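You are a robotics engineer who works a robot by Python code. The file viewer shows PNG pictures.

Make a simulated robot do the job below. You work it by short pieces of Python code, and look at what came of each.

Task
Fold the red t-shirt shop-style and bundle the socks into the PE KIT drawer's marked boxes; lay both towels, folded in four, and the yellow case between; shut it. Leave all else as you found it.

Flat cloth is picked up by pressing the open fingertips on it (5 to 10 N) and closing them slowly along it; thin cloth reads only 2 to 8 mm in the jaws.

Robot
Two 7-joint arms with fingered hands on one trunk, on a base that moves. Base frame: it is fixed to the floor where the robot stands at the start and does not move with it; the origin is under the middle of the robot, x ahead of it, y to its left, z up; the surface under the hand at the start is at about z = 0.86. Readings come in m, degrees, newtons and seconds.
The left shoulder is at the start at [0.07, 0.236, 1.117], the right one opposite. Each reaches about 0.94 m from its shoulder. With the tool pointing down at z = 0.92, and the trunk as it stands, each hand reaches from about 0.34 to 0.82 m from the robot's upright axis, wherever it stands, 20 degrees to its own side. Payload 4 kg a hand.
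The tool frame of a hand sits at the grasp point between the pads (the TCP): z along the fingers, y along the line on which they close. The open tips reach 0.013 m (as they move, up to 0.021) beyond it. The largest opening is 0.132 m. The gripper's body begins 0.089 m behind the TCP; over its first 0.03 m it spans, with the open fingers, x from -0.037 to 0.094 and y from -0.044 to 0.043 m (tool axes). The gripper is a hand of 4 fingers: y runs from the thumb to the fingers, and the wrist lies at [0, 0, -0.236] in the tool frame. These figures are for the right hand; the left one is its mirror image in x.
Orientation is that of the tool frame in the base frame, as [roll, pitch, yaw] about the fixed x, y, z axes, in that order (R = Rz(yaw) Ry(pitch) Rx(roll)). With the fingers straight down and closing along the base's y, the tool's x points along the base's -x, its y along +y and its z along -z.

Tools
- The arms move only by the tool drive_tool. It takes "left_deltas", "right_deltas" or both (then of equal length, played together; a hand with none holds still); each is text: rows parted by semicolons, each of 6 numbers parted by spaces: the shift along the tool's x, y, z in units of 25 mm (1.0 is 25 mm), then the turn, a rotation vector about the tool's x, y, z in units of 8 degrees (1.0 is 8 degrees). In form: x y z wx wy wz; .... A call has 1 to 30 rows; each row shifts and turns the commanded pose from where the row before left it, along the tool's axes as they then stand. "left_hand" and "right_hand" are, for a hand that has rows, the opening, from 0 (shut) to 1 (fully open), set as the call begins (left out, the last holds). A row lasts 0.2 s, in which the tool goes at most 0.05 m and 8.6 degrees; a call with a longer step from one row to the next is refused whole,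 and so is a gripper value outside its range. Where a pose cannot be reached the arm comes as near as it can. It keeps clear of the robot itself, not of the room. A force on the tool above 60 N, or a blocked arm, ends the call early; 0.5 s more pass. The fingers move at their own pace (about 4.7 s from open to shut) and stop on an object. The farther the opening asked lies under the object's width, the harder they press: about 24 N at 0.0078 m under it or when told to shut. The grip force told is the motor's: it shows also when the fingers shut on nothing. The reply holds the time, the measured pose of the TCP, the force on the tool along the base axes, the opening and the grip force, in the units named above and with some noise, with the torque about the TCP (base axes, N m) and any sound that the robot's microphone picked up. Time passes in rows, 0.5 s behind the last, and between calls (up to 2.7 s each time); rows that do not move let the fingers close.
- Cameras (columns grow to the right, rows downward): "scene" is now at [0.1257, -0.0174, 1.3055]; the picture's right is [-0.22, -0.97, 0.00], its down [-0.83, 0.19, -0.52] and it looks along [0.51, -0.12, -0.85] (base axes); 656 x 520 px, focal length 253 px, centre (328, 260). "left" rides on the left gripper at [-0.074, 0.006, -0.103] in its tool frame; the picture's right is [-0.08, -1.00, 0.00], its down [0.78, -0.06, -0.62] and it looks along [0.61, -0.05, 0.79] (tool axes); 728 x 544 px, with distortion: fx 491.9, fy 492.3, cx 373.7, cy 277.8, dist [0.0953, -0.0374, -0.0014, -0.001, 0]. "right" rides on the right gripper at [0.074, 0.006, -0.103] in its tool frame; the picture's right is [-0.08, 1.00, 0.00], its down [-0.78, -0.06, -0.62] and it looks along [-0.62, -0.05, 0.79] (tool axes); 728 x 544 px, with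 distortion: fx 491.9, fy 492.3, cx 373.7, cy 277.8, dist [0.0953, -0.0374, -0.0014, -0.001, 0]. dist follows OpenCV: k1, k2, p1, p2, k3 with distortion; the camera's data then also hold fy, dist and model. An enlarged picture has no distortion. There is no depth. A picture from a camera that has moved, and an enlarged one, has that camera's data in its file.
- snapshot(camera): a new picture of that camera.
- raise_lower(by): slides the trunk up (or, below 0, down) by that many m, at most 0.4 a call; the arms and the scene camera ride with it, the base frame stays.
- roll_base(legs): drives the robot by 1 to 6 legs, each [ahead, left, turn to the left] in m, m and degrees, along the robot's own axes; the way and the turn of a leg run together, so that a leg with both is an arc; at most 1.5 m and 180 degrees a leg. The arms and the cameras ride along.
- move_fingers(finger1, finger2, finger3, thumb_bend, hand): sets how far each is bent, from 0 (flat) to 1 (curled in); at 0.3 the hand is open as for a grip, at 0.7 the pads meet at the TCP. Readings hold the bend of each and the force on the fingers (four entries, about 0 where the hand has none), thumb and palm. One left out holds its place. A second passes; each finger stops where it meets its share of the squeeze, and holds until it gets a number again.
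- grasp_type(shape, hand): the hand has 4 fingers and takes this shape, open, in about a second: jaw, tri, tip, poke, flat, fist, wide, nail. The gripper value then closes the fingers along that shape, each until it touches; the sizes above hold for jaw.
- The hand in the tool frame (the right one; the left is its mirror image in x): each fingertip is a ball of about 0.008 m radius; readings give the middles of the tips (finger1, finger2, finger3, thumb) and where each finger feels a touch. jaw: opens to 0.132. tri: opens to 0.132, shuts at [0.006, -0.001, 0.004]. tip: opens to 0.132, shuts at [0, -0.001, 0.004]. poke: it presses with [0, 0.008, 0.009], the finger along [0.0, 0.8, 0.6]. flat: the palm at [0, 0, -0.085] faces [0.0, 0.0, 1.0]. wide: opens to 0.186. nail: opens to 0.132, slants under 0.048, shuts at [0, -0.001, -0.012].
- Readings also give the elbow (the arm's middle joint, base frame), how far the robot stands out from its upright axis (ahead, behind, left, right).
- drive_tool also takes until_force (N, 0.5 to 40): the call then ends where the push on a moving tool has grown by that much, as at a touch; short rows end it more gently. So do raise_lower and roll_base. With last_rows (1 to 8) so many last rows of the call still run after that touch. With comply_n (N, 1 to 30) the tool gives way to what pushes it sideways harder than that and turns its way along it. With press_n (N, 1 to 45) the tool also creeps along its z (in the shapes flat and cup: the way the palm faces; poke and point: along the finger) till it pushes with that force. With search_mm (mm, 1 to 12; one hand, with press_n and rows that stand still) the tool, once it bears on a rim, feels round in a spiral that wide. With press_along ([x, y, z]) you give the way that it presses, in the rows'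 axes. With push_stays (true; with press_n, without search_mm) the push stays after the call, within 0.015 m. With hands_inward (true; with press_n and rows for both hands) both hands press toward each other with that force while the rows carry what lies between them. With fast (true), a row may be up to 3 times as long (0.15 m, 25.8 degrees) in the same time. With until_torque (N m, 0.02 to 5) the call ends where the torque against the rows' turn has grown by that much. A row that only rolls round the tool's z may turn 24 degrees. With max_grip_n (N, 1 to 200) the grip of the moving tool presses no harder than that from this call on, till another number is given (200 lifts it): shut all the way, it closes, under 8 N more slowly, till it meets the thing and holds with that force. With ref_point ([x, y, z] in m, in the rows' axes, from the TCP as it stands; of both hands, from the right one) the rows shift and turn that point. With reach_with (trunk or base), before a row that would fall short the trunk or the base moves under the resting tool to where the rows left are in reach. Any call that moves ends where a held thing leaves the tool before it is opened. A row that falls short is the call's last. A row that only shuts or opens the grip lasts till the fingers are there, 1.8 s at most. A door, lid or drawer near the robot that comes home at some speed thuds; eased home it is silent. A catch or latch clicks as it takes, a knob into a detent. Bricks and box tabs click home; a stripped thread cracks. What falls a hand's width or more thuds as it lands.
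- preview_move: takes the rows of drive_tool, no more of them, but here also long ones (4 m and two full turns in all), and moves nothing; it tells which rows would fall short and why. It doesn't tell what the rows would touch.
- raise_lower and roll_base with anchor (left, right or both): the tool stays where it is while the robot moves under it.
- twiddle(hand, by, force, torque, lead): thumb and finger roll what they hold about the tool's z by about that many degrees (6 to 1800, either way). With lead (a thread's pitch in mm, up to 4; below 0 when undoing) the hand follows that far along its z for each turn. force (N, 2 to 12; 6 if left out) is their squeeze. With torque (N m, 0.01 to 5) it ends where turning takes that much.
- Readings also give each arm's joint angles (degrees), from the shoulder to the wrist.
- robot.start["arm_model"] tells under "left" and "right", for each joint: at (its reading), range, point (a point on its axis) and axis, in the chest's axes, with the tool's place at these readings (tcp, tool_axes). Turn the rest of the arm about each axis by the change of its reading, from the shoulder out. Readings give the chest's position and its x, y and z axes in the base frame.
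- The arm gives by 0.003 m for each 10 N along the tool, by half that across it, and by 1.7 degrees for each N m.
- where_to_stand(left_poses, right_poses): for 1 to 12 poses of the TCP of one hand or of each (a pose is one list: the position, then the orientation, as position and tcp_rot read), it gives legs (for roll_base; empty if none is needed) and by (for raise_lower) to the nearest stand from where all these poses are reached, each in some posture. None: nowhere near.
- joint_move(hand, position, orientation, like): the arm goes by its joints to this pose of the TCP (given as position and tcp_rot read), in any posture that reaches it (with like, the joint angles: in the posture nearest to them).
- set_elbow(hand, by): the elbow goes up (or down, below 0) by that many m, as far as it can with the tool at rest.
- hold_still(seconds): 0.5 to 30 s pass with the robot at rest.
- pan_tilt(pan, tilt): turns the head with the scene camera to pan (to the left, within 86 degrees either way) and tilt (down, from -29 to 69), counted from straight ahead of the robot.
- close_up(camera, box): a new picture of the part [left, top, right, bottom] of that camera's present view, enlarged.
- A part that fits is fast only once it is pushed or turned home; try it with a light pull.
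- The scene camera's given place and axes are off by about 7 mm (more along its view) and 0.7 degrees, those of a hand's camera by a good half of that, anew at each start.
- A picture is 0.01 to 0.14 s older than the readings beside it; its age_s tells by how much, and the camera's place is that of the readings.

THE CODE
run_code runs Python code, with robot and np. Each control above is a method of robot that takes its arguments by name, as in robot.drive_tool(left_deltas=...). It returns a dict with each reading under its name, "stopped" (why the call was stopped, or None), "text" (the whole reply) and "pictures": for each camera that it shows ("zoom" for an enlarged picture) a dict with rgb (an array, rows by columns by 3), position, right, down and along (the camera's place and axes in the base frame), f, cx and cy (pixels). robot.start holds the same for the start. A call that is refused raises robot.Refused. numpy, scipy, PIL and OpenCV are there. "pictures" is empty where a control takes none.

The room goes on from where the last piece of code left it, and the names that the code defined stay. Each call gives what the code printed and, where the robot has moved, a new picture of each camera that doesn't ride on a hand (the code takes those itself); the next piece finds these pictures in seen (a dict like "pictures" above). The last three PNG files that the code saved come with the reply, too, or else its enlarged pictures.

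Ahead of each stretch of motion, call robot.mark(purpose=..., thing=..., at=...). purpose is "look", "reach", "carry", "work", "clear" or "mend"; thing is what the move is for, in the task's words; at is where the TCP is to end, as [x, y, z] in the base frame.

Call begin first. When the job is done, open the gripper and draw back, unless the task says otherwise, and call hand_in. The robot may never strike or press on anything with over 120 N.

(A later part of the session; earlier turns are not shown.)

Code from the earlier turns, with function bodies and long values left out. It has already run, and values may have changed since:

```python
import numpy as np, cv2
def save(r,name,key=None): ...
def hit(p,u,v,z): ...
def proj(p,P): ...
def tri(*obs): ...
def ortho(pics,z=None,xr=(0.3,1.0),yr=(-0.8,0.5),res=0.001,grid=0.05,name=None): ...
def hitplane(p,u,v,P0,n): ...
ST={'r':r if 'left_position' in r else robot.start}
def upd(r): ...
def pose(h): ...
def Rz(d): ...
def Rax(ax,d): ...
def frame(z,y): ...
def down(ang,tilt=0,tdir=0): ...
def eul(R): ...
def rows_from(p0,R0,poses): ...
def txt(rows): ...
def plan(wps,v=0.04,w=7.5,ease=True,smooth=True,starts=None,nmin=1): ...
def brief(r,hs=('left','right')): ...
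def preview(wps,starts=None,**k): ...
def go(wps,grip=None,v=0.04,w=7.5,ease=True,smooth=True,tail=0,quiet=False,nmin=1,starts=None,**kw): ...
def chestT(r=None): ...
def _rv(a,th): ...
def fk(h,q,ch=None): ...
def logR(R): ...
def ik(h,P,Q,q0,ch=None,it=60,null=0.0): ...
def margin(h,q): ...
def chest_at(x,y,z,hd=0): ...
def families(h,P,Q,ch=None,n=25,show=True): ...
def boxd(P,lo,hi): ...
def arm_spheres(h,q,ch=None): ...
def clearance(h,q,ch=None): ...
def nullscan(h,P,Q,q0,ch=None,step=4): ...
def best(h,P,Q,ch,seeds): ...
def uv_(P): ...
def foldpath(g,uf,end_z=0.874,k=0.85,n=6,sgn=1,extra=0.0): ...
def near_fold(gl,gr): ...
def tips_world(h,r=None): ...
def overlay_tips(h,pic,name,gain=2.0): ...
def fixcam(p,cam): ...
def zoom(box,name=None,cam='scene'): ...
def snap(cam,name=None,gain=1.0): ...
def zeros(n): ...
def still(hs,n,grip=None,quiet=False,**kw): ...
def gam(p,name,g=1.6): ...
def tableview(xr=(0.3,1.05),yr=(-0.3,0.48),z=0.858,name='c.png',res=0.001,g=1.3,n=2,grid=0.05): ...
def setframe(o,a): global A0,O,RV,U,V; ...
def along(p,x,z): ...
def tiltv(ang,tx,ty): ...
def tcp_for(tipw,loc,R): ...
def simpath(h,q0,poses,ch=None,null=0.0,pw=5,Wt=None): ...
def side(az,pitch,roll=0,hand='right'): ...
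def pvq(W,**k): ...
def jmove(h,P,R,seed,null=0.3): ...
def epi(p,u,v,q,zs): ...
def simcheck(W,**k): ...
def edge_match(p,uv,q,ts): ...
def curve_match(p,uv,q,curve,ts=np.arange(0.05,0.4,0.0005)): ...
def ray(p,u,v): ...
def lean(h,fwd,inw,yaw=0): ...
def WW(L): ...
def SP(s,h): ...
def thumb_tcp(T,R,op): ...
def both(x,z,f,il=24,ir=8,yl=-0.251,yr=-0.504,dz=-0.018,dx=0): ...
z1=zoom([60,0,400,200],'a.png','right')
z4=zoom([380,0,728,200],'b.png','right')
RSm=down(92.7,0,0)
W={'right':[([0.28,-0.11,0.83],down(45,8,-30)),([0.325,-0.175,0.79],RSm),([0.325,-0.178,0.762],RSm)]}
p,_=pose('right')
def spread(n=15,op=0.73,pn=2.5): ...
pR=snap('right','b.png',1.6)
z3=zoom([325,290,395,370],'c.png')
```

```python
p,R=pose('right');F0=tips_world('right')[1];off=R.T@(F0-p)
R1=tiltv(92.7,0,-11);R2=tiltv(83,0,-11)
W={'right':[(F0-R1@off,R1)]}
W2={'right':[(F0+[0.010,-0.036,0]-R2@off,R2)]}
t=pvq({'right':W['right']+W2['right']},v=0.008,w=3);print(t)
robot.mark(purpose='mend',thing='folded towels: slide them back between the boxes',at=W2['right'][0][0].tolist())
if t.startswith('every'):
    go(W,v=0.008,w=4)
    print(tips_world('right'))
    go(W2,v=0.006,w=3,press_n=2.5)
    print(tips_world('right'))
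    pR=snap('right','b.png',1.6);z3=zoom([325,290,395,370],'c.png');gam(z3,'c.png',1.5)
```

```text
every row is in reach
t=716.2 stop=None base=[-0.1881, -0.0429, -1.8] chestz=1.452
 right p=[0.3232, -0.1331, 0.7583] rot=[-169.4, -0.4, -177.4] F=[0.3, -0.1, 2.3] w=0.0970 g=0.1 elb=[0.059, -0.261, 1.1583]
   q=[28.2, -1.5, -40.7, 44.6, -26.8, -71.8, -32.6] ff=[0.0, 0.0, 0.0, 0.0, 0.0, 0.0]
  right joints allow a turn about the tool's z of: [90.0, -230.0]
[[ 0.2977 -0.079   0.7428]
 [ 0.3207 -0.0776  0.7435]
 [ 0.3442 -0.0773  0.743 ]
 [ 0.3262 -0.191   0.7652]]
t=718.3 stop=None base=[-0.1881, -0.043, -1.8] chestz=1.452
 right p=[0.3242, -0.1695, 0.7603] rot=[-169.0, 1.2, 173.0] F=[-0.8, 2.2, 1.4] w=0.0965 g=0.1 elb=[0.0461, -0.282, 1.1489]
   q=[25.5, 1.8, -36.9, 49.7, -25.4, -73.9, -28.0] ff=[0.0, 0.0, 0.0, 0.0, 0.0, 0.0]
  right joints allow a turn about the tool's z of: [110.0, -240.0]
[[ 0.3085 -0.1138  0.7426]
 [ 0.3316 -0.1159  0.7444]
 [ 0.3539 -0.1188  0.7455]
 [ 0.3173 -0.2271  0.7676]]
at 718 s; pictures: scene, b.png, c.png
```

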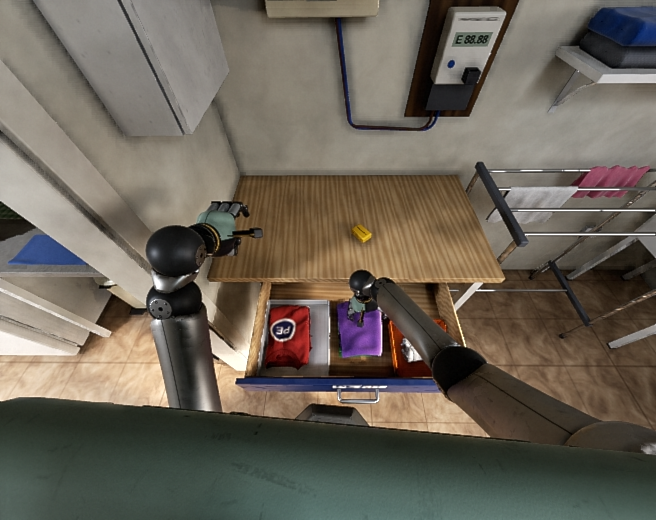

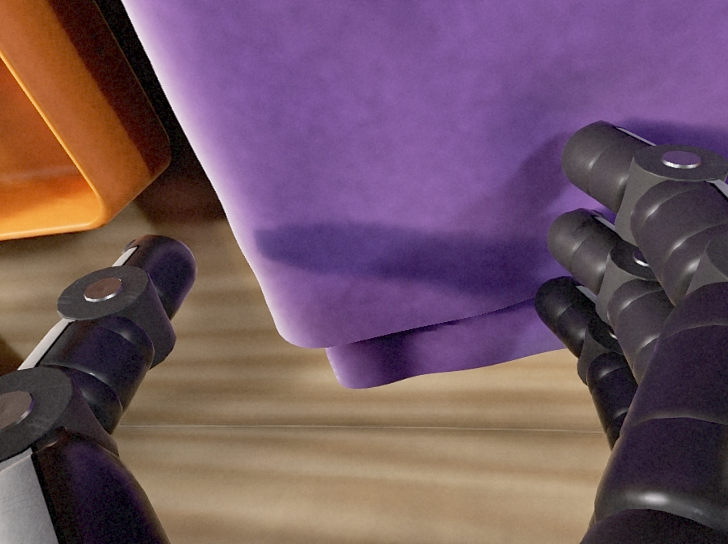

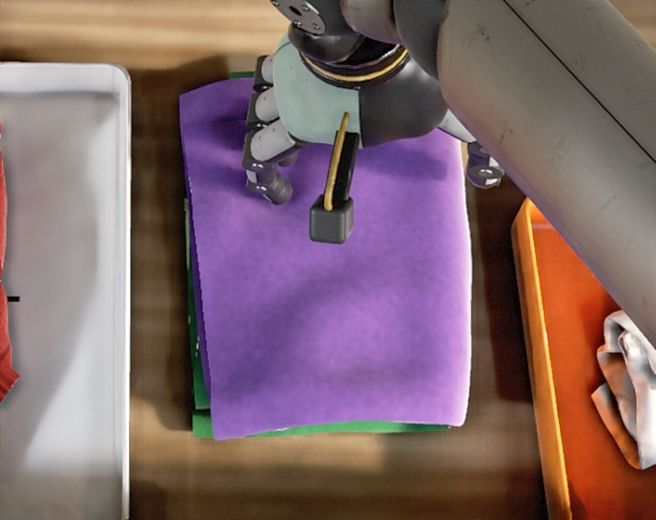

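```python
print(pose('right'), pose('left'))
```

```text
(array([ 0.3242, -0.1695,  0.7603]), array([[-0.9923,  0.1236, -0.0028],
       [ 0.1218,  0.9738, -0.1919],
       [-0.0209, -0.1908, -0.9814]])) (array([0.3485, 0.1852, 1.2002]), array([[-0.0052,  0.617 ,  0.7869],
       [ 1.    ,  0.0005,  0.0063],
       [ 0.0035,  0.7869, -0.617 ]]))
at 718 s; pictures: none, as the robot has not moved
```

```python
p,R=pose('right')
W={'right':[(p+[0,0,0.06],R),(np.array([0.325,-0.19,0.92]),tiltv(72,10,-5)),(np.array([0.38,-0.21,1.00]),tiltv(55,22,0))]}
simcheck(W)
```

```text
right end q [ 10.   0.  -8. 103. -29. -91. -20.] elbow [-0.04 -0.28  1.12] min margin 21 clear 0.450 rack
every row is in reach
at 718 s; pictures: scene
```

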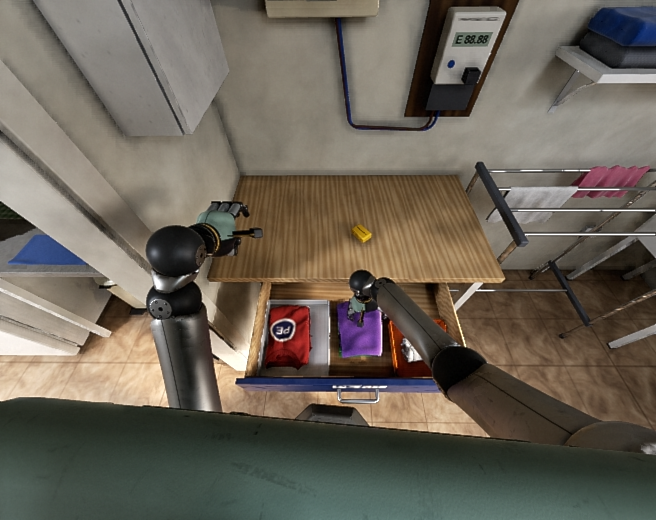

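```python
z1=zoom([335,212,390,256],'a.png')
z2=zoom([310,270,430,385],'b.png')
print(z1['rgb'].shape,z1['position'])
```

```text
(520, 656, 3) [-0.0573 -0.0435  1.6455]
at 718 s; pictures: a.png, b.png
```

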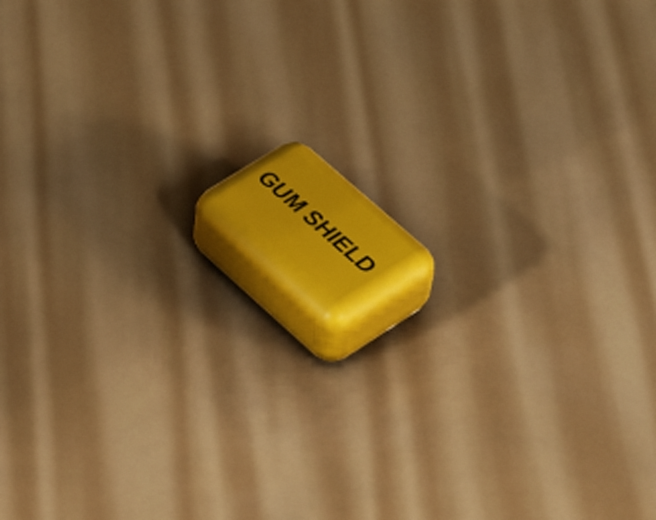

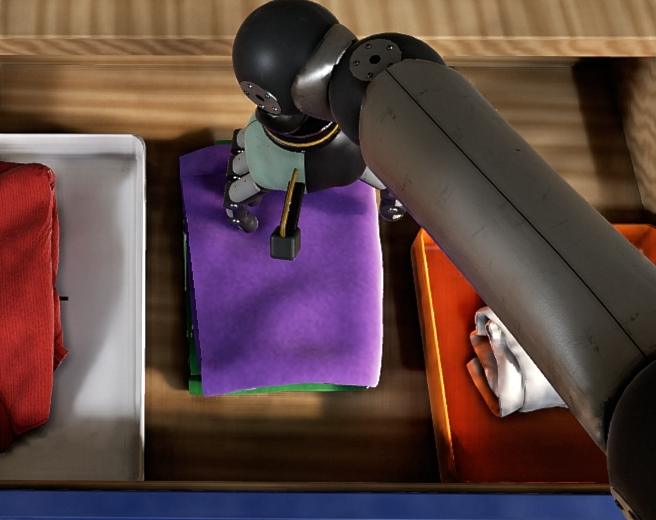

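```python
for zt in (0.885,0.89):
    C=[hit(z1,u,v,zt) for u,v in [(297,136),(440,252),(328,330),(188,202)]]
    C=np.array(C);print(zt,np.round(C,4),np.round(C.mean(0),4),np.linalg.norm(C[0]-C[1]),np.linalg.norm(C[1]-C[2]),np.degrees(np.arctan2(*(C[0]-C[1]+C[3]-C[2])[1::-1])))
B=np.array([hit(z1,u,v,0.861) for u,v in [(190,245),(332,368),(435,298)]]);print(B,np.linalg.norm(B[0]-B[1]),np.linalg.norm(B[1]-B[2]),(B[0]+B[2])/2)
for n,u,v,z in [('towel fl',190,395,0.705),('towel fr',375,390,0.72),('towel fl top',205,395,0.74),('wall top inner L',150,482,0.82),('wall top inner R',440,484,0.82),('wall blue L',150,492,0.82),('white rim',146,400,0.745),('orange rim',432,400,0.745),('towel back',200,145,0.73),('towel back r',375,160,0.73)]:
    print(n,np.round(hit(z2,u,v,z),3))
```

```text
0.885 [[ 0.6616 -0.1364  0.885 ]
 [ 0.6112 -0.1832  0.885 ]
 [ 0.5754 -0.1448  0.885 ]
 [ 0.6292 -0.0989  0.885 ]] [ 0.6194 -0.1408  0.885 ] 0.0687213257732471 0.05245626528053834 41.69762846562975
0.89 [[ 0.6569 -0.1358  0.89  ]
 [ 0.6068 -0.1823  0.89  ]
 [ 0.5713 -0.1442  0.89  ]
 [ 0.6247 -0.0985  0.89  ]] [ 0.6149 -0.1402  0.89  ] 0.06826950903575049 0.052111385166925255 41.6976284656298
[[ 0.631  -0.1013  0.861 ]
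 [ 0.579  -0.149   0.861 ]
 [ 0.6115 -0.1849  0.861 ]] 0.07056239597194276 0.048476665691325464 [ 0.6212 -0.1431  0.861 ]
towel fl [ 0.177 -0.073  0.705]
towel fr [ 0.185 -0.216  0.72 ]
towel fl top [ 0.169 -0.083  0.74 ]
wall top inner L [ 0.092 -0.044  0.82 ]
wall top inner R [ 0.1   -0.237  0.82 ]
wall blue L [ 0.086 -0.044  0.82 ]
white rim [ 0.162 -0.038  0.745]
orange rim [ 0.173 -0.254  0.745]
towel back [ 0.382 -0.075  0.73 ]
towel back r [ 0.376 -0.227  0.73 ]
at 718 s; pictures: none, as the robot has not moved
```

```python
q0=np.array(ST['r']['right_joint angles'],float)
def best(P,R,ch,seeds):
    out=[]
    for s in seeds:
        q,e,pts=ik('right',P,R,s,ch,it=100,null=0.3)
        if e<1e-3: out.append((margin('right',q),np.round(q),np.round(pts[3],2)))
    return out
for bx,cz in [(-0.188,1.452),(-0.25,1.452),(-0.25,1.35),(-0.30,1.35),(-0.188,1.35),(-0.1,1.452)]:
    ch=chest_at(bx,-0.043,cz,-1.8)
    print('base',bx,cz)
    for nm,R in [('93 vert',down(92.7)),('93 back20',down(92.7,20,182.7)),('93 back30',down(92.7,30,182.7)),('-87 vert',down(-87.3)),('3 vert',down(2.7)),('3 back15',down(2.7,15,182.7))]:
        seeds=[q0,q0+[0,0,0,20,0,0,150],q0+[0,0,0,20,0,0,-130]]
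        b=best([0.14,-0.148,0.72],R,ch,seeds)
        u={tuple(x[1]//10):x for x in b}
        print('  ',nm,[(round(x[0]),x[1].tolist()) for x in u.values()])
```

```text
base -0.188 1.452
   93 vert [(41, [6.0, 18.0, -46.0, 77.0, -39.0, -63.0, -12.0]), (36, [20.0, 22.0, -68.0, 76.0, -48.0, -52.0, 14.0]), (31, [-7.0, 8.0, -31.0, 80.0, -10.0, -70.0, -53.0])]
   93 back20 [(23, [11.0, 0.0, -20.0, 54.0, -54.0, -79.0, -24.0]), (14, [34.0, 9.0, -73.0, 45.0, -70.0, -32.0, 22.0]), (18, [2.0, -5.0, -16.0, 64.0, -10.0, -87.0, -68.0])]
   93 back30 [(20, [23.0, -3.0, -17.0, 31.0, -56.0, -79.0, -26.0]), (15, [11.0, -8.0, -12.0, 49.0, -11.0, -91.0, -69.0])]
   -87 vert [(24, [-11.0, 1.0, -25.0, 80.0, 12.0, -70.0, 99.0]), (38, [45.0, 20.0, -108.0, 76.0, -45.0, -33.0, -134.0])]
   3 vert [(33, [-5.0, 10.0, -32.0, 80.0, -15.0, -70.0, 43.0]), (41, [6.0, 18.0, -47.0, 77.0, -39.0, -63.0, 79.0])]
   3 back15 [(22, [0.0, -1.0, -18.0, 68.0, -20.0, -83.0, 33.0]), (27, [8.0, 4.0, -24.0, 61.0, -53.0, -76.0, 69.0])]
base -0.25 1.452
   93 vert [(36, [13.0, 13.0, -44.0, 67.0, -41.0, -61.0, -15.0]), (34, [26.0, 18.0, -67.0, 65.0, -50.0, -48.0, 11.0]), (28, [2.0, 5.0, -28.0, 71.0, -16.0, -70.0, -51.0])]
   93 back20 [(22, [25.0, -1.0, -24.0, 35.0, -50.0, -71.0, -27.0]), (22, [26.0, -1.0, -26.0, 33.0, -52.0, -69.0, -24.0]), (18, [16.0, -5.0, -14.0, 47.0, -21.0, -83.0, -59.0])]
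   93 back30 [(13, [30.0, -10.0, -10.0, 20.0, -10.0, -81.0, -70.0])]
   -87 vert [(20, [-2.0, -3.0, -22.0, 71.0, 10.0, -70.0, 98.0]), (21, [-2.0, -2.0, -22.0, 71.0, 7.0, -71.0, 101.0]), (36, [49.0, 15.0, -110.0, 66.0, -46.0, -24.0, -136.0])]
   3 vert [(29, [3.0, 6.0, -30.0, 70.0, -20.0, -69.0, 44.0]), (37, [14.0, 14.0, -45.0, 67.0, -42.0, -60.0, 77.0])]
   3 back15 [(21, [12.0, -2.0, -18.0, 54.0, -27.0, -80.0, 39.0]), (25, [21.0, 2.0, -28.0, 45.0, -53.0, -69.0, 69.0])]
base -0.25 1.35
   93 vert [(26, [-2.0, 3.0, -18.0, 91.0, -39.0, -87.0, -38.0]), (19, [50.0, 24.0, -94.0, 86.0, -65.0, -34.0, 51.0]), (25, [-5.0, 2.0, -25.0, 93.0, 7.0, -88.0, -76.0])]
   93 back20 [(11, [6.0, -7.0, -13.0, 76.0, -7.0, -104.0, -72.0]), (15, [61.0, 11.0, -108.0, 64.0, -69.0, -0.0, 50.0]), (11, [7.0, -5.0, -19.0, 76.0, 11.0, -104.0, -86.0])]
   93 back30 [(7, [13.0, -9.0, -10.0, 64.0, -7.0, -108.0, -74.0]), (11, [62.0, 0.0, -118.0, 43.0, -73.0, 19.0, 41.0]), (7, [14.0, -8.0, -16.0, 64.0, 10.0, -108.0, -86.0])]
   -87 vert [(23, [-4.0, 0.0, -30.0, 91.0, 36.0, -87.0, 80.0]), (24, [-5.0, 1.0, -28.0, 93.0, 23.0, -88.0, 90.0]), (24, [57.0, 23.0, -104.0, 87.0, -60.0, -29.0, -124.0])]
   3 vert [(25, [-5.0, 2.0, -23.0, 93.0, -3.0, -88.0, 22.0]), (26, [-2.0, 3.0, -18.0, 91.0, -40.0, -87.0, 53.0])]
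   3 back15 [(15, [3.0, -4.0, -21.0, 81.0, 12.0, -100.0, 5.0]), (15, [3.0, -6.0, -13.0, 81.0, -14.0, -100.0, 24.0])]
base -0.3 1.35
   93 vert [(24, [6.0, 1.0, -16.0, 81.0, -44.0, -86.0, -34.0]), (19, [52.0, 21.0, -92.0, 77.0, -65.0, -30.0, 45.0]), (22, [2.0, -1.0, -21.0, 85.0, 1.0, -87.0, -74.0])]
   93 back20 [(14, [17.0, -9.0, -4.0, 61.0, -34.0, -101.0, -52.0]), (12, [62.0, 4.0, -108.0, 46.0, -72.0, 6.0, 40.0]), (14, [15.0, -8.0, -15.0, 65.0, 7.0, -101.0, -84.0])]
   93 back30 [(16, [40.0, -7.0, -4.0, 20.0, -62.0, -91.0, -24.0]), (11, [24.0, -10.0, -11.0, 49.0, 4.0, -104.0, -83.0])]
   -87 vert [(20, [3.0, -3.0, -25.0, 83.0, 32.0, -87.0, 79.0]), (21, [2.0, -2.0, -24.0, 85.0, 18.0, -87.0, 92.0]), (25, [60.0, 19.0, -106.0, 78.0, -59.0, -22.0, -128.0])]
   3 vert [(23, [2.0, -0.0, -20.0, 85.0, -8.0, -87.0, 23.0]), (24, [6.0, 1.0, -16.0, 81.0, -45.0, -86.0, 57.0])]
   3 back15 [(17, [11.0, -6.0, -17.0, 71.0, 5.0, -98.0, 8.0]), (15, [13.0, -8.0, -6.0, 68.0, -35.0, -98.0, 40.0])]
base -0.188 1.35
   93 vert [(28, [-11.0, 6.0, -21.0, 100.0, -36.0, -87.0, -37.0]), (19, [47.0, 27.0, -96.0, 96.0, -65.0, -40.0, 57.0]), (28, [-13.0, 7.0, -30.0, 102.0, 13.0, -87.0, -77.0])]
   93 back20 [(10, [-4.0, -3.0, -19.0, 88.0, 3.0, -105.0, -78.0]), (16, [59.0, 17.0, -108.0, 79.0, -68.0, -7.0, 58.0]), (10, [-3.0, -2.0, -23.0, 87.0, 14.0, -105.0, -85.0])]
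   93 back30 [(4, [3.0, -6.0, -18.0, 77.0, 7.0, -111.0, -83.0]), (13, [61.0, 10.0, -114.0, 65.0, -71.0, 9.0, 53.0]), (4, [3.0, -5.0, -20.0, 77.0, 12.0, -111.0, -86.0])]
   -87 vert [(28, [-11.0, 5.0, -35.0, 100.0, 39.0, -87.0, 82.0]), (28, [-12.0, 6.0, -33.0, 101.0, 29.0, -87.0, 90.0]), (22, [52.0, 26.0, -104.0, 97.0, -62.0, -37.0, -119.0])]
   3 vert [(28, [-13.0, 7.0, -28.0, 102.0, 1.0, -87.0, 23.0]), (28, [-11.0, 6.0, -21.0, 100.0, -37.0, -87.0, 54.0])]
   3 back15 [(14, [-6.0, -0.0, -25.0, 92.0, 14.0, -101.0, 6.0]), (14, [-7.0, -2.0, -19.0, 92.0, -3.0, -101.0, 18.0])]
base -0.1 1.452
   93 vert [(48, [-1.0, 25.0, -56.0, 88.0, -31.0, -64.0, -8.0]), (45, [11.0, 28.0, -71.0, 87.0, -39.0, -58.0, 13.0]), (37, [-16.0, 14.0, -38.0, 90.0, -3.0, -68.0, -52.0])]
   93 back20 [(25, [-5.0, 2.0, -18.0, 72.0, -49.0, -84.0, -28.0]), (18, [34.0, 17.0, -90.0, 67.0, -66.0, -28.0, 40.0]), (21, [-11.0, -2.0, -20.0, 78.0, -1.0, -87.0, -73.0])]
   93 back30 [(19, [-0.0, -4.0, -9.0, 61.0, -48.0, -92.0, -36.0]), (14, [40.0, 9.0, -99.0, 52.0, -70.0, -10.0, 39.0]), (18, [-5.0, -5.0, -17.0, 68.0, 3.0, -94.0, -79.0])]
   -87 vert [(28, [-22.0, 5.0, -30.0, 89.0, 17.0, -67.0, 99.0]), (38, [38.0, 24.0, -109.0, 87.0, -41.0, -43.0, -133.0])]
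   3 vert [(40, [-14.0, 17.0, -40.0, 90.0, -8.0, -68.0, 46.0]), (48, [-2.0, 25.0, -54.0, 88.0, -30.0, -64.0, 80.0])]
   3 back15 [(25, [-13.0, 2.0, -22.0, 81.0, -15.0, -82.0, 33.0]), (30, [-6.0, 7.0, -25.0, 77.0, -50.0, -78.0, 69.0])]
at 718 s; pictures: none, as the robot has not moved
```

```python
print(ST['r']['right_fingertips'])
Rp=down(42,12,132)
p,R=pose('right')
W={'right':[(p+[0,0,0.06],R),(np.array([0.33,-0.165,0.915]),down(62,10,200)),(np.array([0.41,-0.136,0.975]),Rp)]}
simcheck(W)
for bx in (0.0,0.02,0.05):
    ch=chest_at(bx,-0.05,1.452,-1.8)
    print(bx,[best(P,Rp,ch,[q0]) for P in ([0.62,-0.142,0.975],[0.62,-0.142,0.889])], clearance('left',np.array(ST['r']['left_joint angles']),ch))
for bx in (-0.2,-0.25,-0.28):
    ch=chest_at(bx,-0.043,1.452,-1.8)
    print(bx,'place',best([0.143,-0.148,0.728],down(92.7,13,182.7),ch,[q0]))
    for ang in (92.7,2.7):
      for t in (35,50):
        print('   shut',ang,t,[[(round(b[0]),b[1].tolist()) for b in best(P,down(ang,t,2.7),ch,[q0])] for P in ([0.04,-0.26,0.78],[0.42,-0.243,0.78])])
print({k:v for k,v in ST['r'].items() if 'stands' in k or 'out' in k})
```

```text
[[0.0227, 0.0557, 0.0067], [-0.0005, 0.0561, 0.0053], [-0.023, 0.0559, 0.0047], [-0.0003, -0.0583, 0.0039]]
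right end q [  33.  -14.    4.   64.  -17. -105.  -22.] elbow [ 0.09 -0.21  1.19] min margin 6 clear 0.439 cab
every row is in reach
0.0 [[(np.float64(9.96644395132186), array([  40.,  -13.,    8.,   54.,  -30., -102.,  -11.]), array([ 0.3 , -0.22,  1.21]))], [(np.float64(16.924036972625192), array([ 48.,  -6.,  -3.,  25., -40., -78.,   1.]), array([ 0.34, -0.26,  1.25]))]] (np.float64(0.08437588423819127), 'cab')
0.02 [[(np.float64(9.90191300457164), array([  33.,  -13.,   -2.,   64.,    0., -105.,  -35.]), array([ 0.3 , -0.22,  1.19]))], [(np.float64(18.627539782476614), array([ 46.,  -4.,  -5.,  29., -55., -77.,  16.]), array([ 0.35, -0.27,  1.23]))]] (np.float64(0.07896646614789575), 'cab')
0.05 [[(np.float64(6.4111123993536125), array([  28.,  -11.,   -9.,   72.,   17., -109.,  -46.]), array([ 0.3 , -0.22,  1.17]))], [(np.float64(15.528199440791862), array([ 35.,  -7.,   4.,  46., -57., -89.,  15.]), array([ 0.34, -0.25,  1.19]))]] (np.float64(0.07219353088854698), 'cab')
-0.2 place [(np.float64(26.92980658407171), array([  8.,   4., -24.,  63., -52., -76., -22.]), array([-0.06, -0.29,  1.11]))]
   shut 92.7 35 [[(39, [-14.0, 46.0, -73.0, 102.0, 45.0, -34.0, -49.0])], [(45, [25.0, 22.0, -55.0, 61.0, -7.0, -35.0, -32.0])]]
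   shut 92.7 50 [[(31, [-23.0, 38.0, -66.0, 91.0, 53.0, -12.0, -55.0])], [(45, [21.0, 22.0, -63.0, 59.0, 16.0, -22.0, -36.0])]]
   shut 2.7 35 [[(41, [-18.0, 44.0, -67.0, 103.0, 42.0, -33.0, 38.0])], [(37, [16.0, 14.0, -32.0, 61.0, -4.0, -36.0, 33.0])]]
   shut 2.7 50 [[(33, [-25.0, 37.0, -62.0, 92.0, 51.0, -11.0, 34.0])], [(36, [11.0, 13.0, -35.0, 59.0, 10.0, -18.0, 29.0])]]
-0.25 place [(np.float64(25.7473533572528), array([ 18.,   3., -27.,  50., -52., -71., -21.]), array([-0.05, -0.29,  1.13]))]
   shut 92.7 35 [[(43, [-9.0, 45.0, -72.0, 101.0, 37.0, -38.0, -45.0])], [(39, [32.0, 16.0, -55.0, 46.0, -10.0, -29.0, -33.0])]]
   shut 92.7 50 [[(35, [-17.0, 38.0, -66.0, 91.0, 49.0, -16.0, -53.0])], [(39, [28.0, 16.0, -62.0, 45.0, 11.0, -17.0, -34.0])]]
   shut 2.7 35 [[(42, [-17.0, 42.0, -59.0, 102.0, 33.0, -35.0, 39.0])], [(32, [25.0, 9.0, -32.0, 46.0, -6.0, -31.0, 33.0])]]
   shut 2.7 50 [[(39, [-22.0, 36.0, -58.0, 92.0, 45.0, -14.0, 34.0])], [(32, [20.0, 9.0, -35.0, 46.0, 7.0, -14.0, 30.0])]]
-0.28 place [(np.float64(24.212285639542333), array([ 24.,   1., -29.,  41., -50., -68., -24.]), array([-0.05, -0.28,  1.15]))]
   shut 92.7 35 [[(44, [-6.0, 45.0, -70.0, 100.0, 33.0, -39.0, -42.0])], [(30, [38.0, 10.0, -54.0, 32.0, -11.0, -23.0, -35.0])]]
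   shut 92.7 50 [[(37, [-14.0, 38.0, -67.0, 91.0, 47.0, -19.0, -51.0])], [(31, [33.0, 11.0, -62.0, 33.0, 9.0, -12.0, -33.0])]]
   shut 2.7 35 [[(43, [-17.0, 39.0, -53.0, 101.0, 27.0, -36.0, 38.0])], [(28, [33.0, 5.0, -30.0, 32.0, -6.0, -26.0, 30.0])]]
   shut 2.7 50 [[(43, [-21.0, 35.0, -55.0, 92.0, 41.0, -15.0, 33.0])], [(28, [27.0, 5.0, -33.0, 34.0, 5.0, -9.0, 28.0])]]
{"right joints allow a turn about the tool's z of": [110.0, -240.0], 'stands out': [0.57, 0.29, 0.3, 0.31]}
at 718 s; pictures: scene
```

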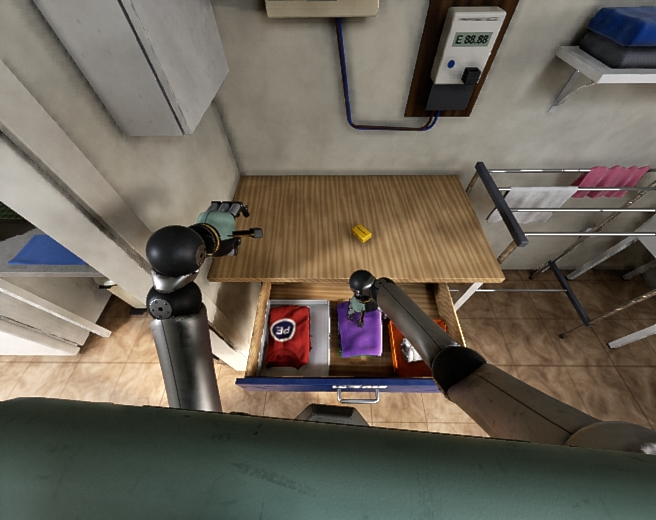

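```python
p,R=pose('right')
W={'right':[(p+[0,0,0.06],R),(np.array([0.332,-0.165,0.91]),down(60,4,-60)),(np.array([0.40,-0.140,0.955]),down(42,3,100))]}
simcheck(W)
assert pvq(W).startswith('every')
robot.mark(purpose='clear',thing='purple towel',at=[0.40,-0.14,0.955])
r=go(W,v=0.03)
z2=zoom([310,270,430,385],'b.png')
```

```text
right end q [  26.  -10.   -6.   72.  -19. -100.  -15.] elbow [ 0.05 -0.22  1.16] min margin 13 clear 0.427 cab
every row is in reach
t=720.9 stop=None base=[-0.1881, -0.043, -1.8] chestz=1.452
 right p=[0.399, -0.1388, 0.9555] rot=[178.6, -2.0, 132.4] F=[-0.2, 0.9, 0.2] w=0.0957 g=0.0 elb=[0.0509, -0.2252, 1.1579]
   q=[25.5, -10.2, -7.0, 73.7, -19.7, -100.8, -14.3] ff=[0.0, 0.1, 0.0, 0.0, 0.0, 0.0]
  right joints allow a turn about the tool's z of: [270.0, -210.0]
at 721 s; pictures: scene, b.png
```

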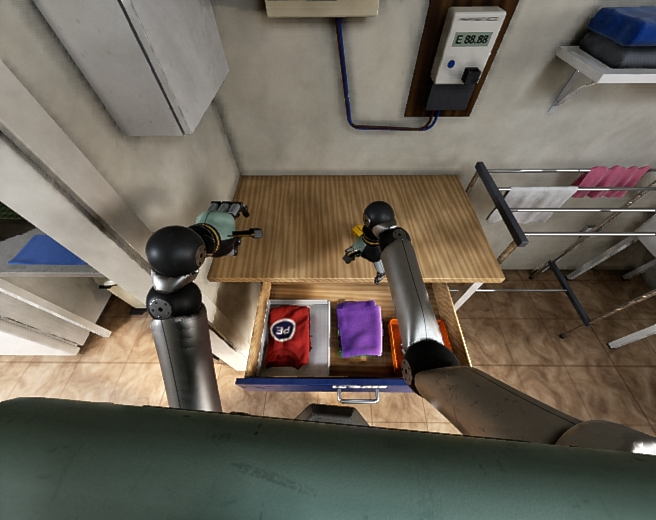

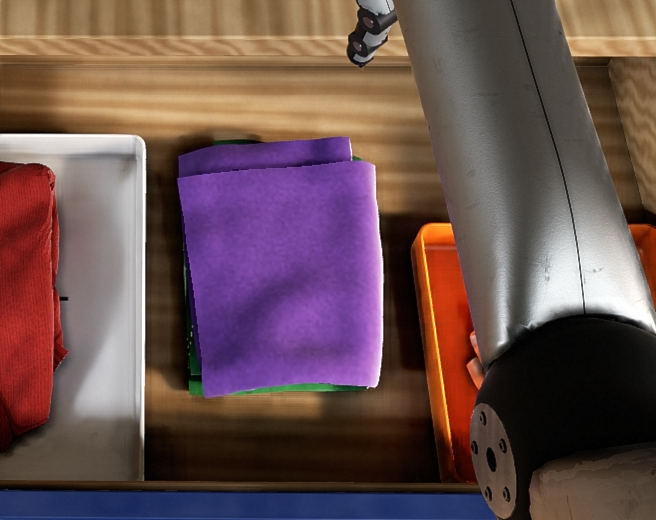

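```python
robot.mark(purpose='reach',thing='yellow case',at=[0.615,-0.145,0.955])
r=upd(robot.roll_base(legs=[[0.215,0,0]]));brief(r)
pr=snap('right','a.png',1.2)
S=snap('scene');uv=proj(S,[0.62,-0.142,0.875])[0];print(uv)
z1b=zoom([uv[0]-45,uv[1]-36,uv[0]+45,uv[1]+36],'b.png')
```

```text
t=723.3 stop=None base=[0.0205, -0.0554, -2.0] chestz=1.452
 left p=[0.5575, 0.1809, 1.2] rot=[128.1, -0.2, 90.6] F=[-0.1, 3.4, -0.4] w=0.0356 g=0.0 elb=[0.1058, 0.1479, 1.1051]
   q=[-3.7, -6.0, 7.9, 142.2, -16.9, -85.8, 8.7] ff=[0.0, 0.0, 0.0, 0.0, 0.1, 0.0]
 right p=[0.6091, -0.1431, 0.9551] rot=[178.6, -2.0, 132.7] F=[0.0, 1.2, 0.2] w=0.0957 g=0.0 elb=[0.2609, -0.2311, 1.157]
   q=[25.4, -10.1, -7.1, 73.9, -19.7, -100.9, -14.3] ff=[0.0, 0.0, 0.0, 0.0, 0.0, 0.0]
[361.4702 277.8215]
at 723 s; pictures: scene, a.png, b.png
```

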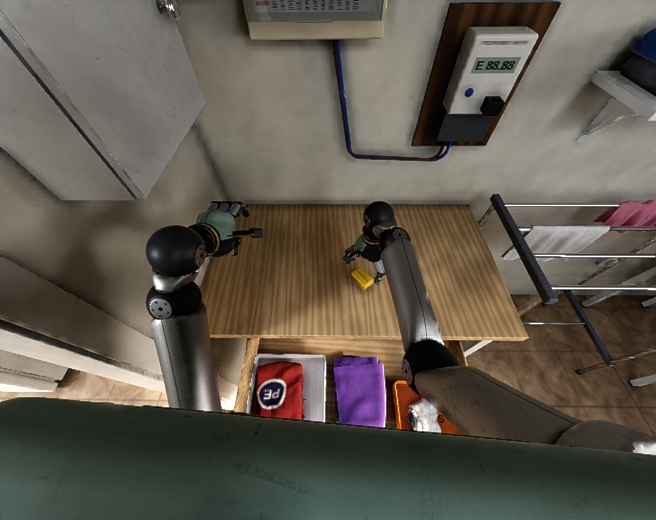

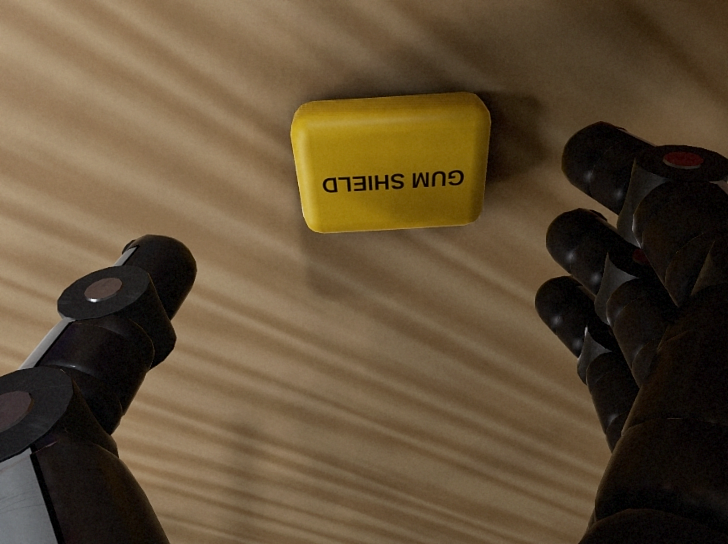

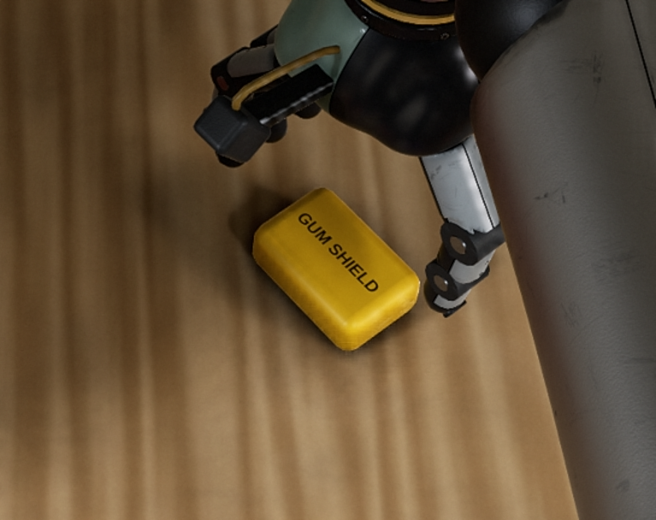

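```python
for zt in (0.882,0.886,0.89):
    C=np.array([hit(pr,u,v,zt) for u,v in [(290,118),(491,108),(483,222),(305,235)]])
    print(zt,np.round(C.mean(0),4),np.round([np.linalg.norm(C[0]-C[1]),np.linalg.norm(C[3]-C[2]),np.linalg.norm(C[1]-C[2])],4),np.degrees(np.arctan2(*(C[1]-C[0]+C[2]-C[3])[1::-1])))
print('text ends',tri((pr,323,186),(z1b,374,286)),tri((pr,464,178),(z1b,303,217)))
print('near bottom edge',hit(pr,390,96,0.866),'far top',hit(pr,395,229,0.886))
C=np.array([hit(z1b,u,v,0.886) for u,v in [(323,184),(423,277),(348,330),(250,234)]]);print(C.mean(0))
```

```text
0.882 [ 0.6216 -0.1449  0.882 ] [0.0716 0.074  0.0461] 41.39471381627818
0.886 [ 0.6203 -0.1436  0.886 ] [0.0699 0.0724 0.045 ] 41.39471381627818
0.89 [ 0.619  -0.1423  0.89  ] [0.0683 0.0707 0.044 ] 41.39471381627819
text ends (array([ 0.6007, -0.1605,  0.8909]), [0.0004, 0.0004]) (array([ 0.6448, -0.1284,  0.8802]), [0.0007, 0.0007])
near bottom edge [ 0.6058 -0.1255  0.866 ] far top [ 0.636  -0.1607  0.886 ]
[ 0.6195 -0.1427  0.886 ]
at 723 s; pictures: none, as the robot has not moved
```

```python
Rp=down(41.5,10,131.5)
c=np.array([0.619,-0.1427,0.8765])
P=c-0.005*Rp[:,2]+0.001*Rp[:,1]
print(P)
W={'right':[(P+[0,0,0.035],down(41.5,8,131.5)),(P,Rp)]}
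simcheck(W)
assert pvq(W).startswith('every')
robot.mark(purpose='reach',thing='yellow case',at=P.tolist())
r=go(W,v=0.015)
r=still(['right'],6,grip=0.42,max_grip_n=14)
print(tips_world('right'))
pr2=snap('right','a.png',1.2)
```

```text
[ 0.6203 -0.1427  0.8814]
right end q [ 34. -10.  -1.  48. -18. -89. -18.] elbow [ 0.3  -0.24  1.19] min margin 12 clear 0.305 back
every row is in reach
t=725.3 stop=None base=[0.0204, -0.0554, -2.0] chestz=1.452
 right p=[0.6202, -0.1431, 0.8816] rot=[-179.8, -10.0, 131.3] F=[-0.4, 0.8, 0.5] w=0.0957 g=0.0 elb=[0.2991, -0.236, 1.1831]
   q=[33.3, -10.1, -1.2, 49.8, -17.7, -89.5, -18.4] ff=[0.0, 0.1, 0.0, 0.0, 0.1, 0.1]
  right joints allow a turn about the tool's z of: [100.0, -210.0]
t=727.4 stop=None base=[0.0204, -0.0554, -2.0] chestz=1.452
 right p=[0.62, -0.1432, 0.8816] rot=[-179.7, -10.0, 131.3] F=[-0.2, 0.8, 0.6] w=0.0697 g=14.6 elb=[0.2991, -0.236, 1.1831]
   q=[33.3, -10.1, -1.2, 49.8, -17.7, -89.5, -18.4] ff=[4.7, 4.5, 4.4, 0.0, 13.5, 0.1]
  left_mean force: [-0.79, 3.38, -0.67] | right_mean force: [-0.26, 0.85, 0.57] | right_touch: [[0.0227, 0.0336, 0.0047], [0.0006, 0.0339, 0.0055], [-0.0232, 0.0347, 0.0053], [-0.0001, -0.042, 0.0035]] | right joints allow a turn about the tool's z of: [100.0, -210.0]
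[[ 0.6338 -0.099   0.8807]
 [ 0.6498 -0.1161  0.8761]
 [ 0.6642 -0.1332  0.8719]
 [ 0.5846 -0.1733  0.8775]]
at 727 s; pictures: scene, a.png
```

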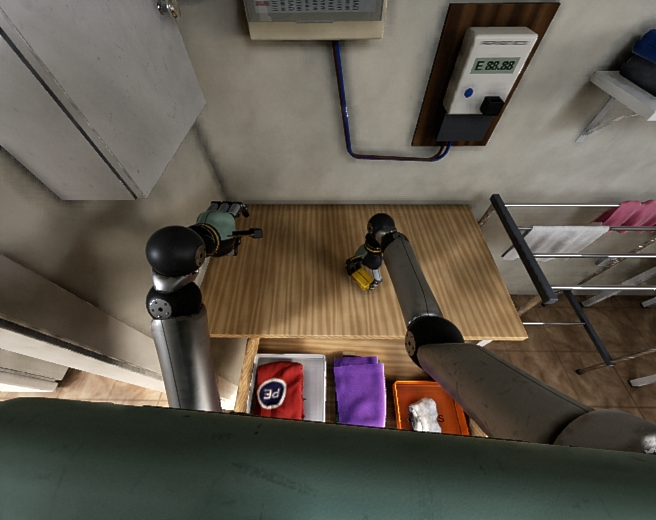

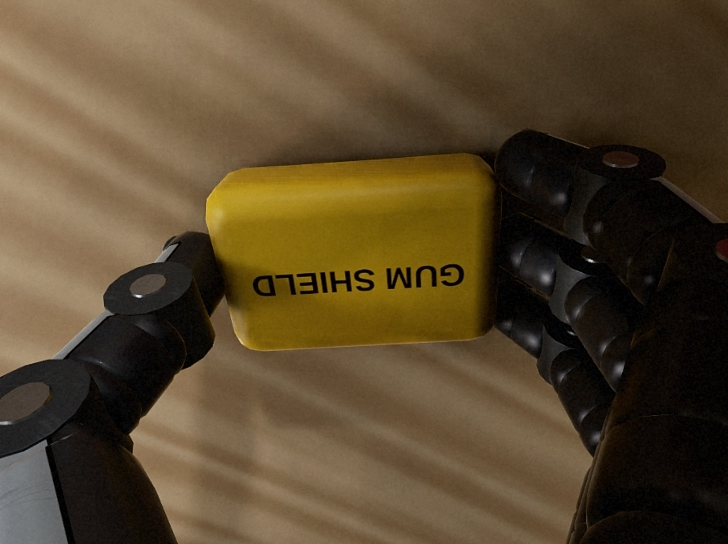

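```python
p,R=pose('right')
W={'right':[(p+[-0.005,0,0.035],R),(np.array([0.52,-0.15,0.925]),down(65,4,155)),(np.array([0.43,-0.156,0.915]),down(92.5,2,182.5))]}
simcheck(W)
assert pvq(W).startswith('every')
robot.mark(purpose='carry',thing='yellow case',at=[0.17,-0.147,0.915])
r=go(W,v=0.028)
assert not r['stopped'] and r['right_width']>0.06
r=upd(robot.roll_base(legs=[[-0.26,0,0]]));brief(r)
pr3=snap('right','a.png',1.3)
z2=zoom([300,270,420,385],'b.png')
```

```text
right end q [  -3.  -10.   -6.  102.  -40. -106.  -49.] elbow [ 0.1  -0.22  1.11] min margin 8 clear 0.305 back
every row is in reach
t=730.4 stop=None base=[0.0204, -0.0554, -2.0] chestz=1.452
 right p=[0.4296, -0.1565, 0.9146] rot=[179.9, -1.7, -177.4] F=[-0.2, 0.9, 0.2] w=0.0697 g=14.1 elb=[0.0949, -0.258, 1.1051]
   q=[-3.3, -4.0, -15.4, 104.4, -17.7, -104.5, -61.8] ff=[4.6, 4.7, 4.5, 0.1, 13.6, 0.0]
  right_touch: [[0.0235, 0.0332, 0.0057], [0.0, 0.0337, 0.0048], [-0.0232, 0.0355, 0.0053], [-0.0002, -0.0415, 0.0038]] | right joints allow a turn about the tool's z of: [290.0, -50.0]
t=732.7 stop=None base=[-0.2342, -0.0444, -1.5] chestz=1.452
 left p=[0.2958, 0.1904, 1.2007] rot=[128.0, -0.2, 90.8] F=[-0.8, 3.3, -1.0] w=0.0356 g=0.1 elb=[-0.152, 0.1559, 1.105]
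   q=[-3.7, -5.9, 7.9, 142.0, -16.9, -85.7, 8.8] ff=[0.0, 0.0, 0.1, 0.0, 0.1, 0.1]
 right p=[0.1701, -0.1469, 0.9152] rot=[179.9, -1.7, -177.4] F=[0.1, 0.7, -0.3] w=0.0697 g=13.5 elb=[-0.1621, -0.25, 1.105]
   q=[-3.3, -4.0, -15.4, 104.4, -17.6, -104.6, -61.7] ff=[4.6, 4.7, 4.3, 0.1, 13.6, 0.0]
  right_touch: [[0.022, 0.034, 0.0044], [-0.0004, 0.0337, 0.005], [-0.0231, 0.0354, 0.0044], [0.0002, -0.041, 0.004]]
at 733 s; pictures: scene, a.png, b.png
```

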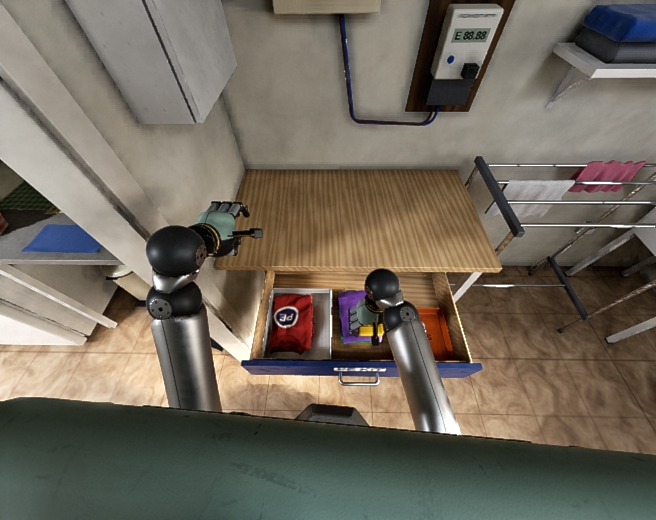

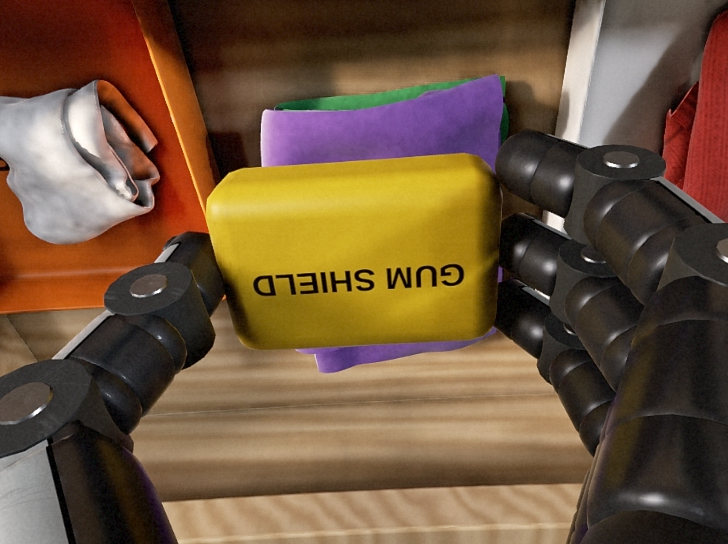

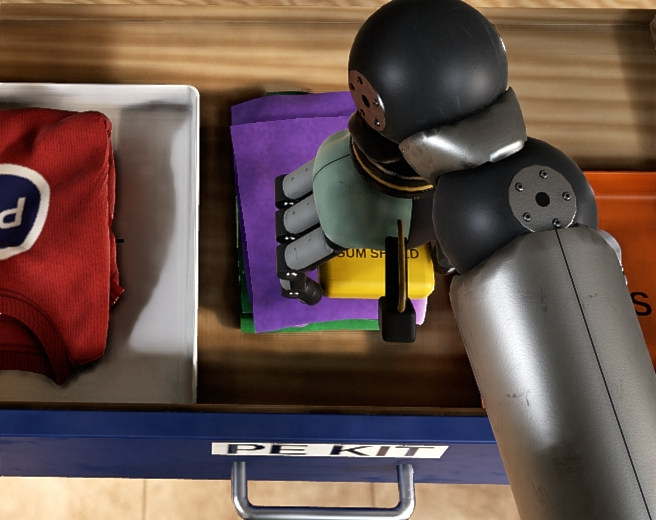

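```python
for n,u,v,z in [('green L',505,77,0.71),('purple L',500,76,0.74),('green mid',400,90,0.712),('purple R',262,111,0.735),('green R',280,103,0.71)]:
    print(n,np.round(hit(pr3,u,v,z),3))
print('tri purple fl',tri((pr3,500,76),(z2,255,332)))
for n,u,v,z in [('wall inner',330,405,0.82),('wall outer',330,413,0.82),('green',330,331,0.71)]:
    print(n,np.round(hit(z2,u,v,z),3))
Rl=down(92.7,12,182.7)
Pl=np.array([0.140,-0.148,0.7235])
for nm,t in [('cam low',[0.085,0.006,-0.094]),('bbox',[0.094,0,-0.089]),('bbox2',[0.06,0,-0.089]),('f1',[0.033,0.04,0.005]),('palm',[0.04,0,-0.089])]:
    print(nm,np.round(Pl+Rl@np.array(t),3))
W={'right':[(np.array([0.148,-0.148,0.82]),down(92.7,10,182.7)),(Pl+[0,0,0.03],Rl),(Pl+[0,0,0.012],Rl)]}
simcheck(W)
```

```text
green L [ 0.181 -0.07   0.71 ]
purple L [ 0.172 -0.08   0.74 ]
green mid [ 0.185 -0.132  0.712]
purple R [ 0.188 -0.211  0.735]
green R [ 0.191 -0.205  0.71 ]
tri purple fl (array([ 0.1686, -0.0812,  0.7439]), [0.0024, 0.0024])
wall inner [ 0.096 -0.131  0.82 ]
wall outer [ 0.091 -0.131  0.82 ]
green [ 0.181 -0.144  0.71 ]
cam low [ 0.076 -0.145  0.833]
bbox [ 0.067 -0.151  0.83 ]
bbox2 [ 0.1   -0.15   0.823]
f1 [ 0.105 -0.11   0.725]
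palm [ 0.119 -0.149  0.819]
right end q [  4.  -3. -18.  66. -14. -83. -62.] elbow [-0.12 -0.26  1.11] min margin 12 clear 0.495 frame
every row is in reach
at 733 s; pictures: scene
```

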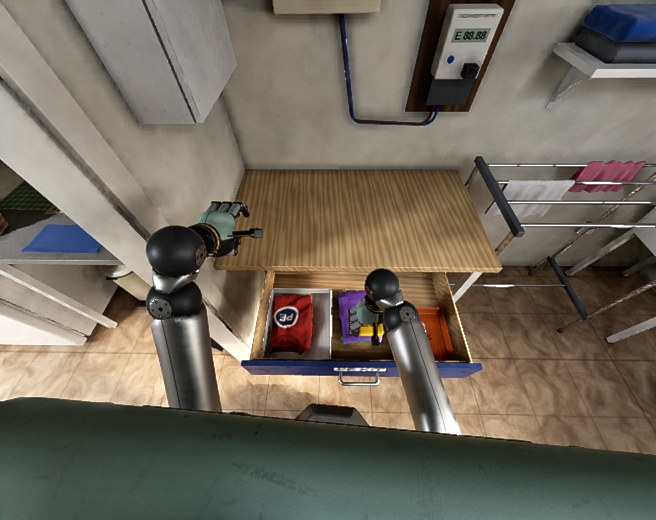

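```python
Rl=down(92.7,13,182.7)
Pl=np.array([0.141,-0.148,0.7215])
W={'right':[(np.array([0.148,-0.148,0.82]),down(92.7,10,182.7)),(Pl+[0,0,0.045],Rl),(Pl+[0,0,0.02],Rl)]}
assert pvq(W).startswith('every')
robot.mark(purpose='carry',thing='yellow case',at=Pl.tolist())
r=go(W,v=0.025)
print(r['right_wrist_force'])
if not r['stopped']:
    r=go({'right':[(Pl+[0,0,-0.008],Rl)]},v=0.003,ease=False,until_force=2.5)
pr4=snap('right','a.png',1.4)
z2=zoom([320,300,410,385],'b.png')
```

```text
t=734.9 stop=None base=[-0.2341, -0.0444, -1.5] chestz=1.452
 right p=[0.1419, -0.1486, 0.7409] rot=[-179.9, -13.2, -177.3] F=[-0.3, 0.7, -0.2] w=0.0697 g=13.7 elb=[-0.117, -0.2581, 1.1091]
   q=[4.3, -2.8, -16.9, 67.5, -16.2, -85.0, -61.1] ff=[4.6, 4.6, 4.5, 0.2, 13.5, 0.0]
  right_touch: [[0.023, 0.0338, 0.005], [0.0005, 0.0342, 0.0057], [-0.0236, 0.0345, 0.0047], [-0.0006, -0.0412, 0.0042]] | right joints allow a turn about the tool's z of: [90.0, -240.0]
[-0.3, 0.7, -0.2]
t=737.1 stop=stopped in row 9 (right hand): the force on the tool changed by as much as was asked; the commanded pose now lies on the row's line, as far along as the tool got base=[-0.2341, -0.0444, -1.5] chestz=1.452
 right p=[0.1412, -0.1476, 0.7235] rot=[-179.9, -13.1, -177.3] F=[-0.6, 0.8, 0.3] w=0.0694 g=14.7 elb=[-0.109, -0.2589, 1.1097]
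   q=[5.7, -2.7, -18.0, 62.9, -15.5, -81.5, -60.9] ff=[5.2, 5.2, 4.6, 0.0, 15.0, 0.1]
  right_touch: [[0.0229, 0.0348, 0.0059], [-0.0004, 0.0337, 0.0045], [-0.023, 0.0339, 0.0051], [-0.0009, -0.0423, 0.0045]] | right joints allow a turn about the tool's z of: [80.0, -240.0] | stopped in row 9 (right hand): the force on the tool changed by as much as was asked; the commanded pose now lies on the row's line, as far along as the tool got
at 737 s; pictures: scene, a.png, b.png
```

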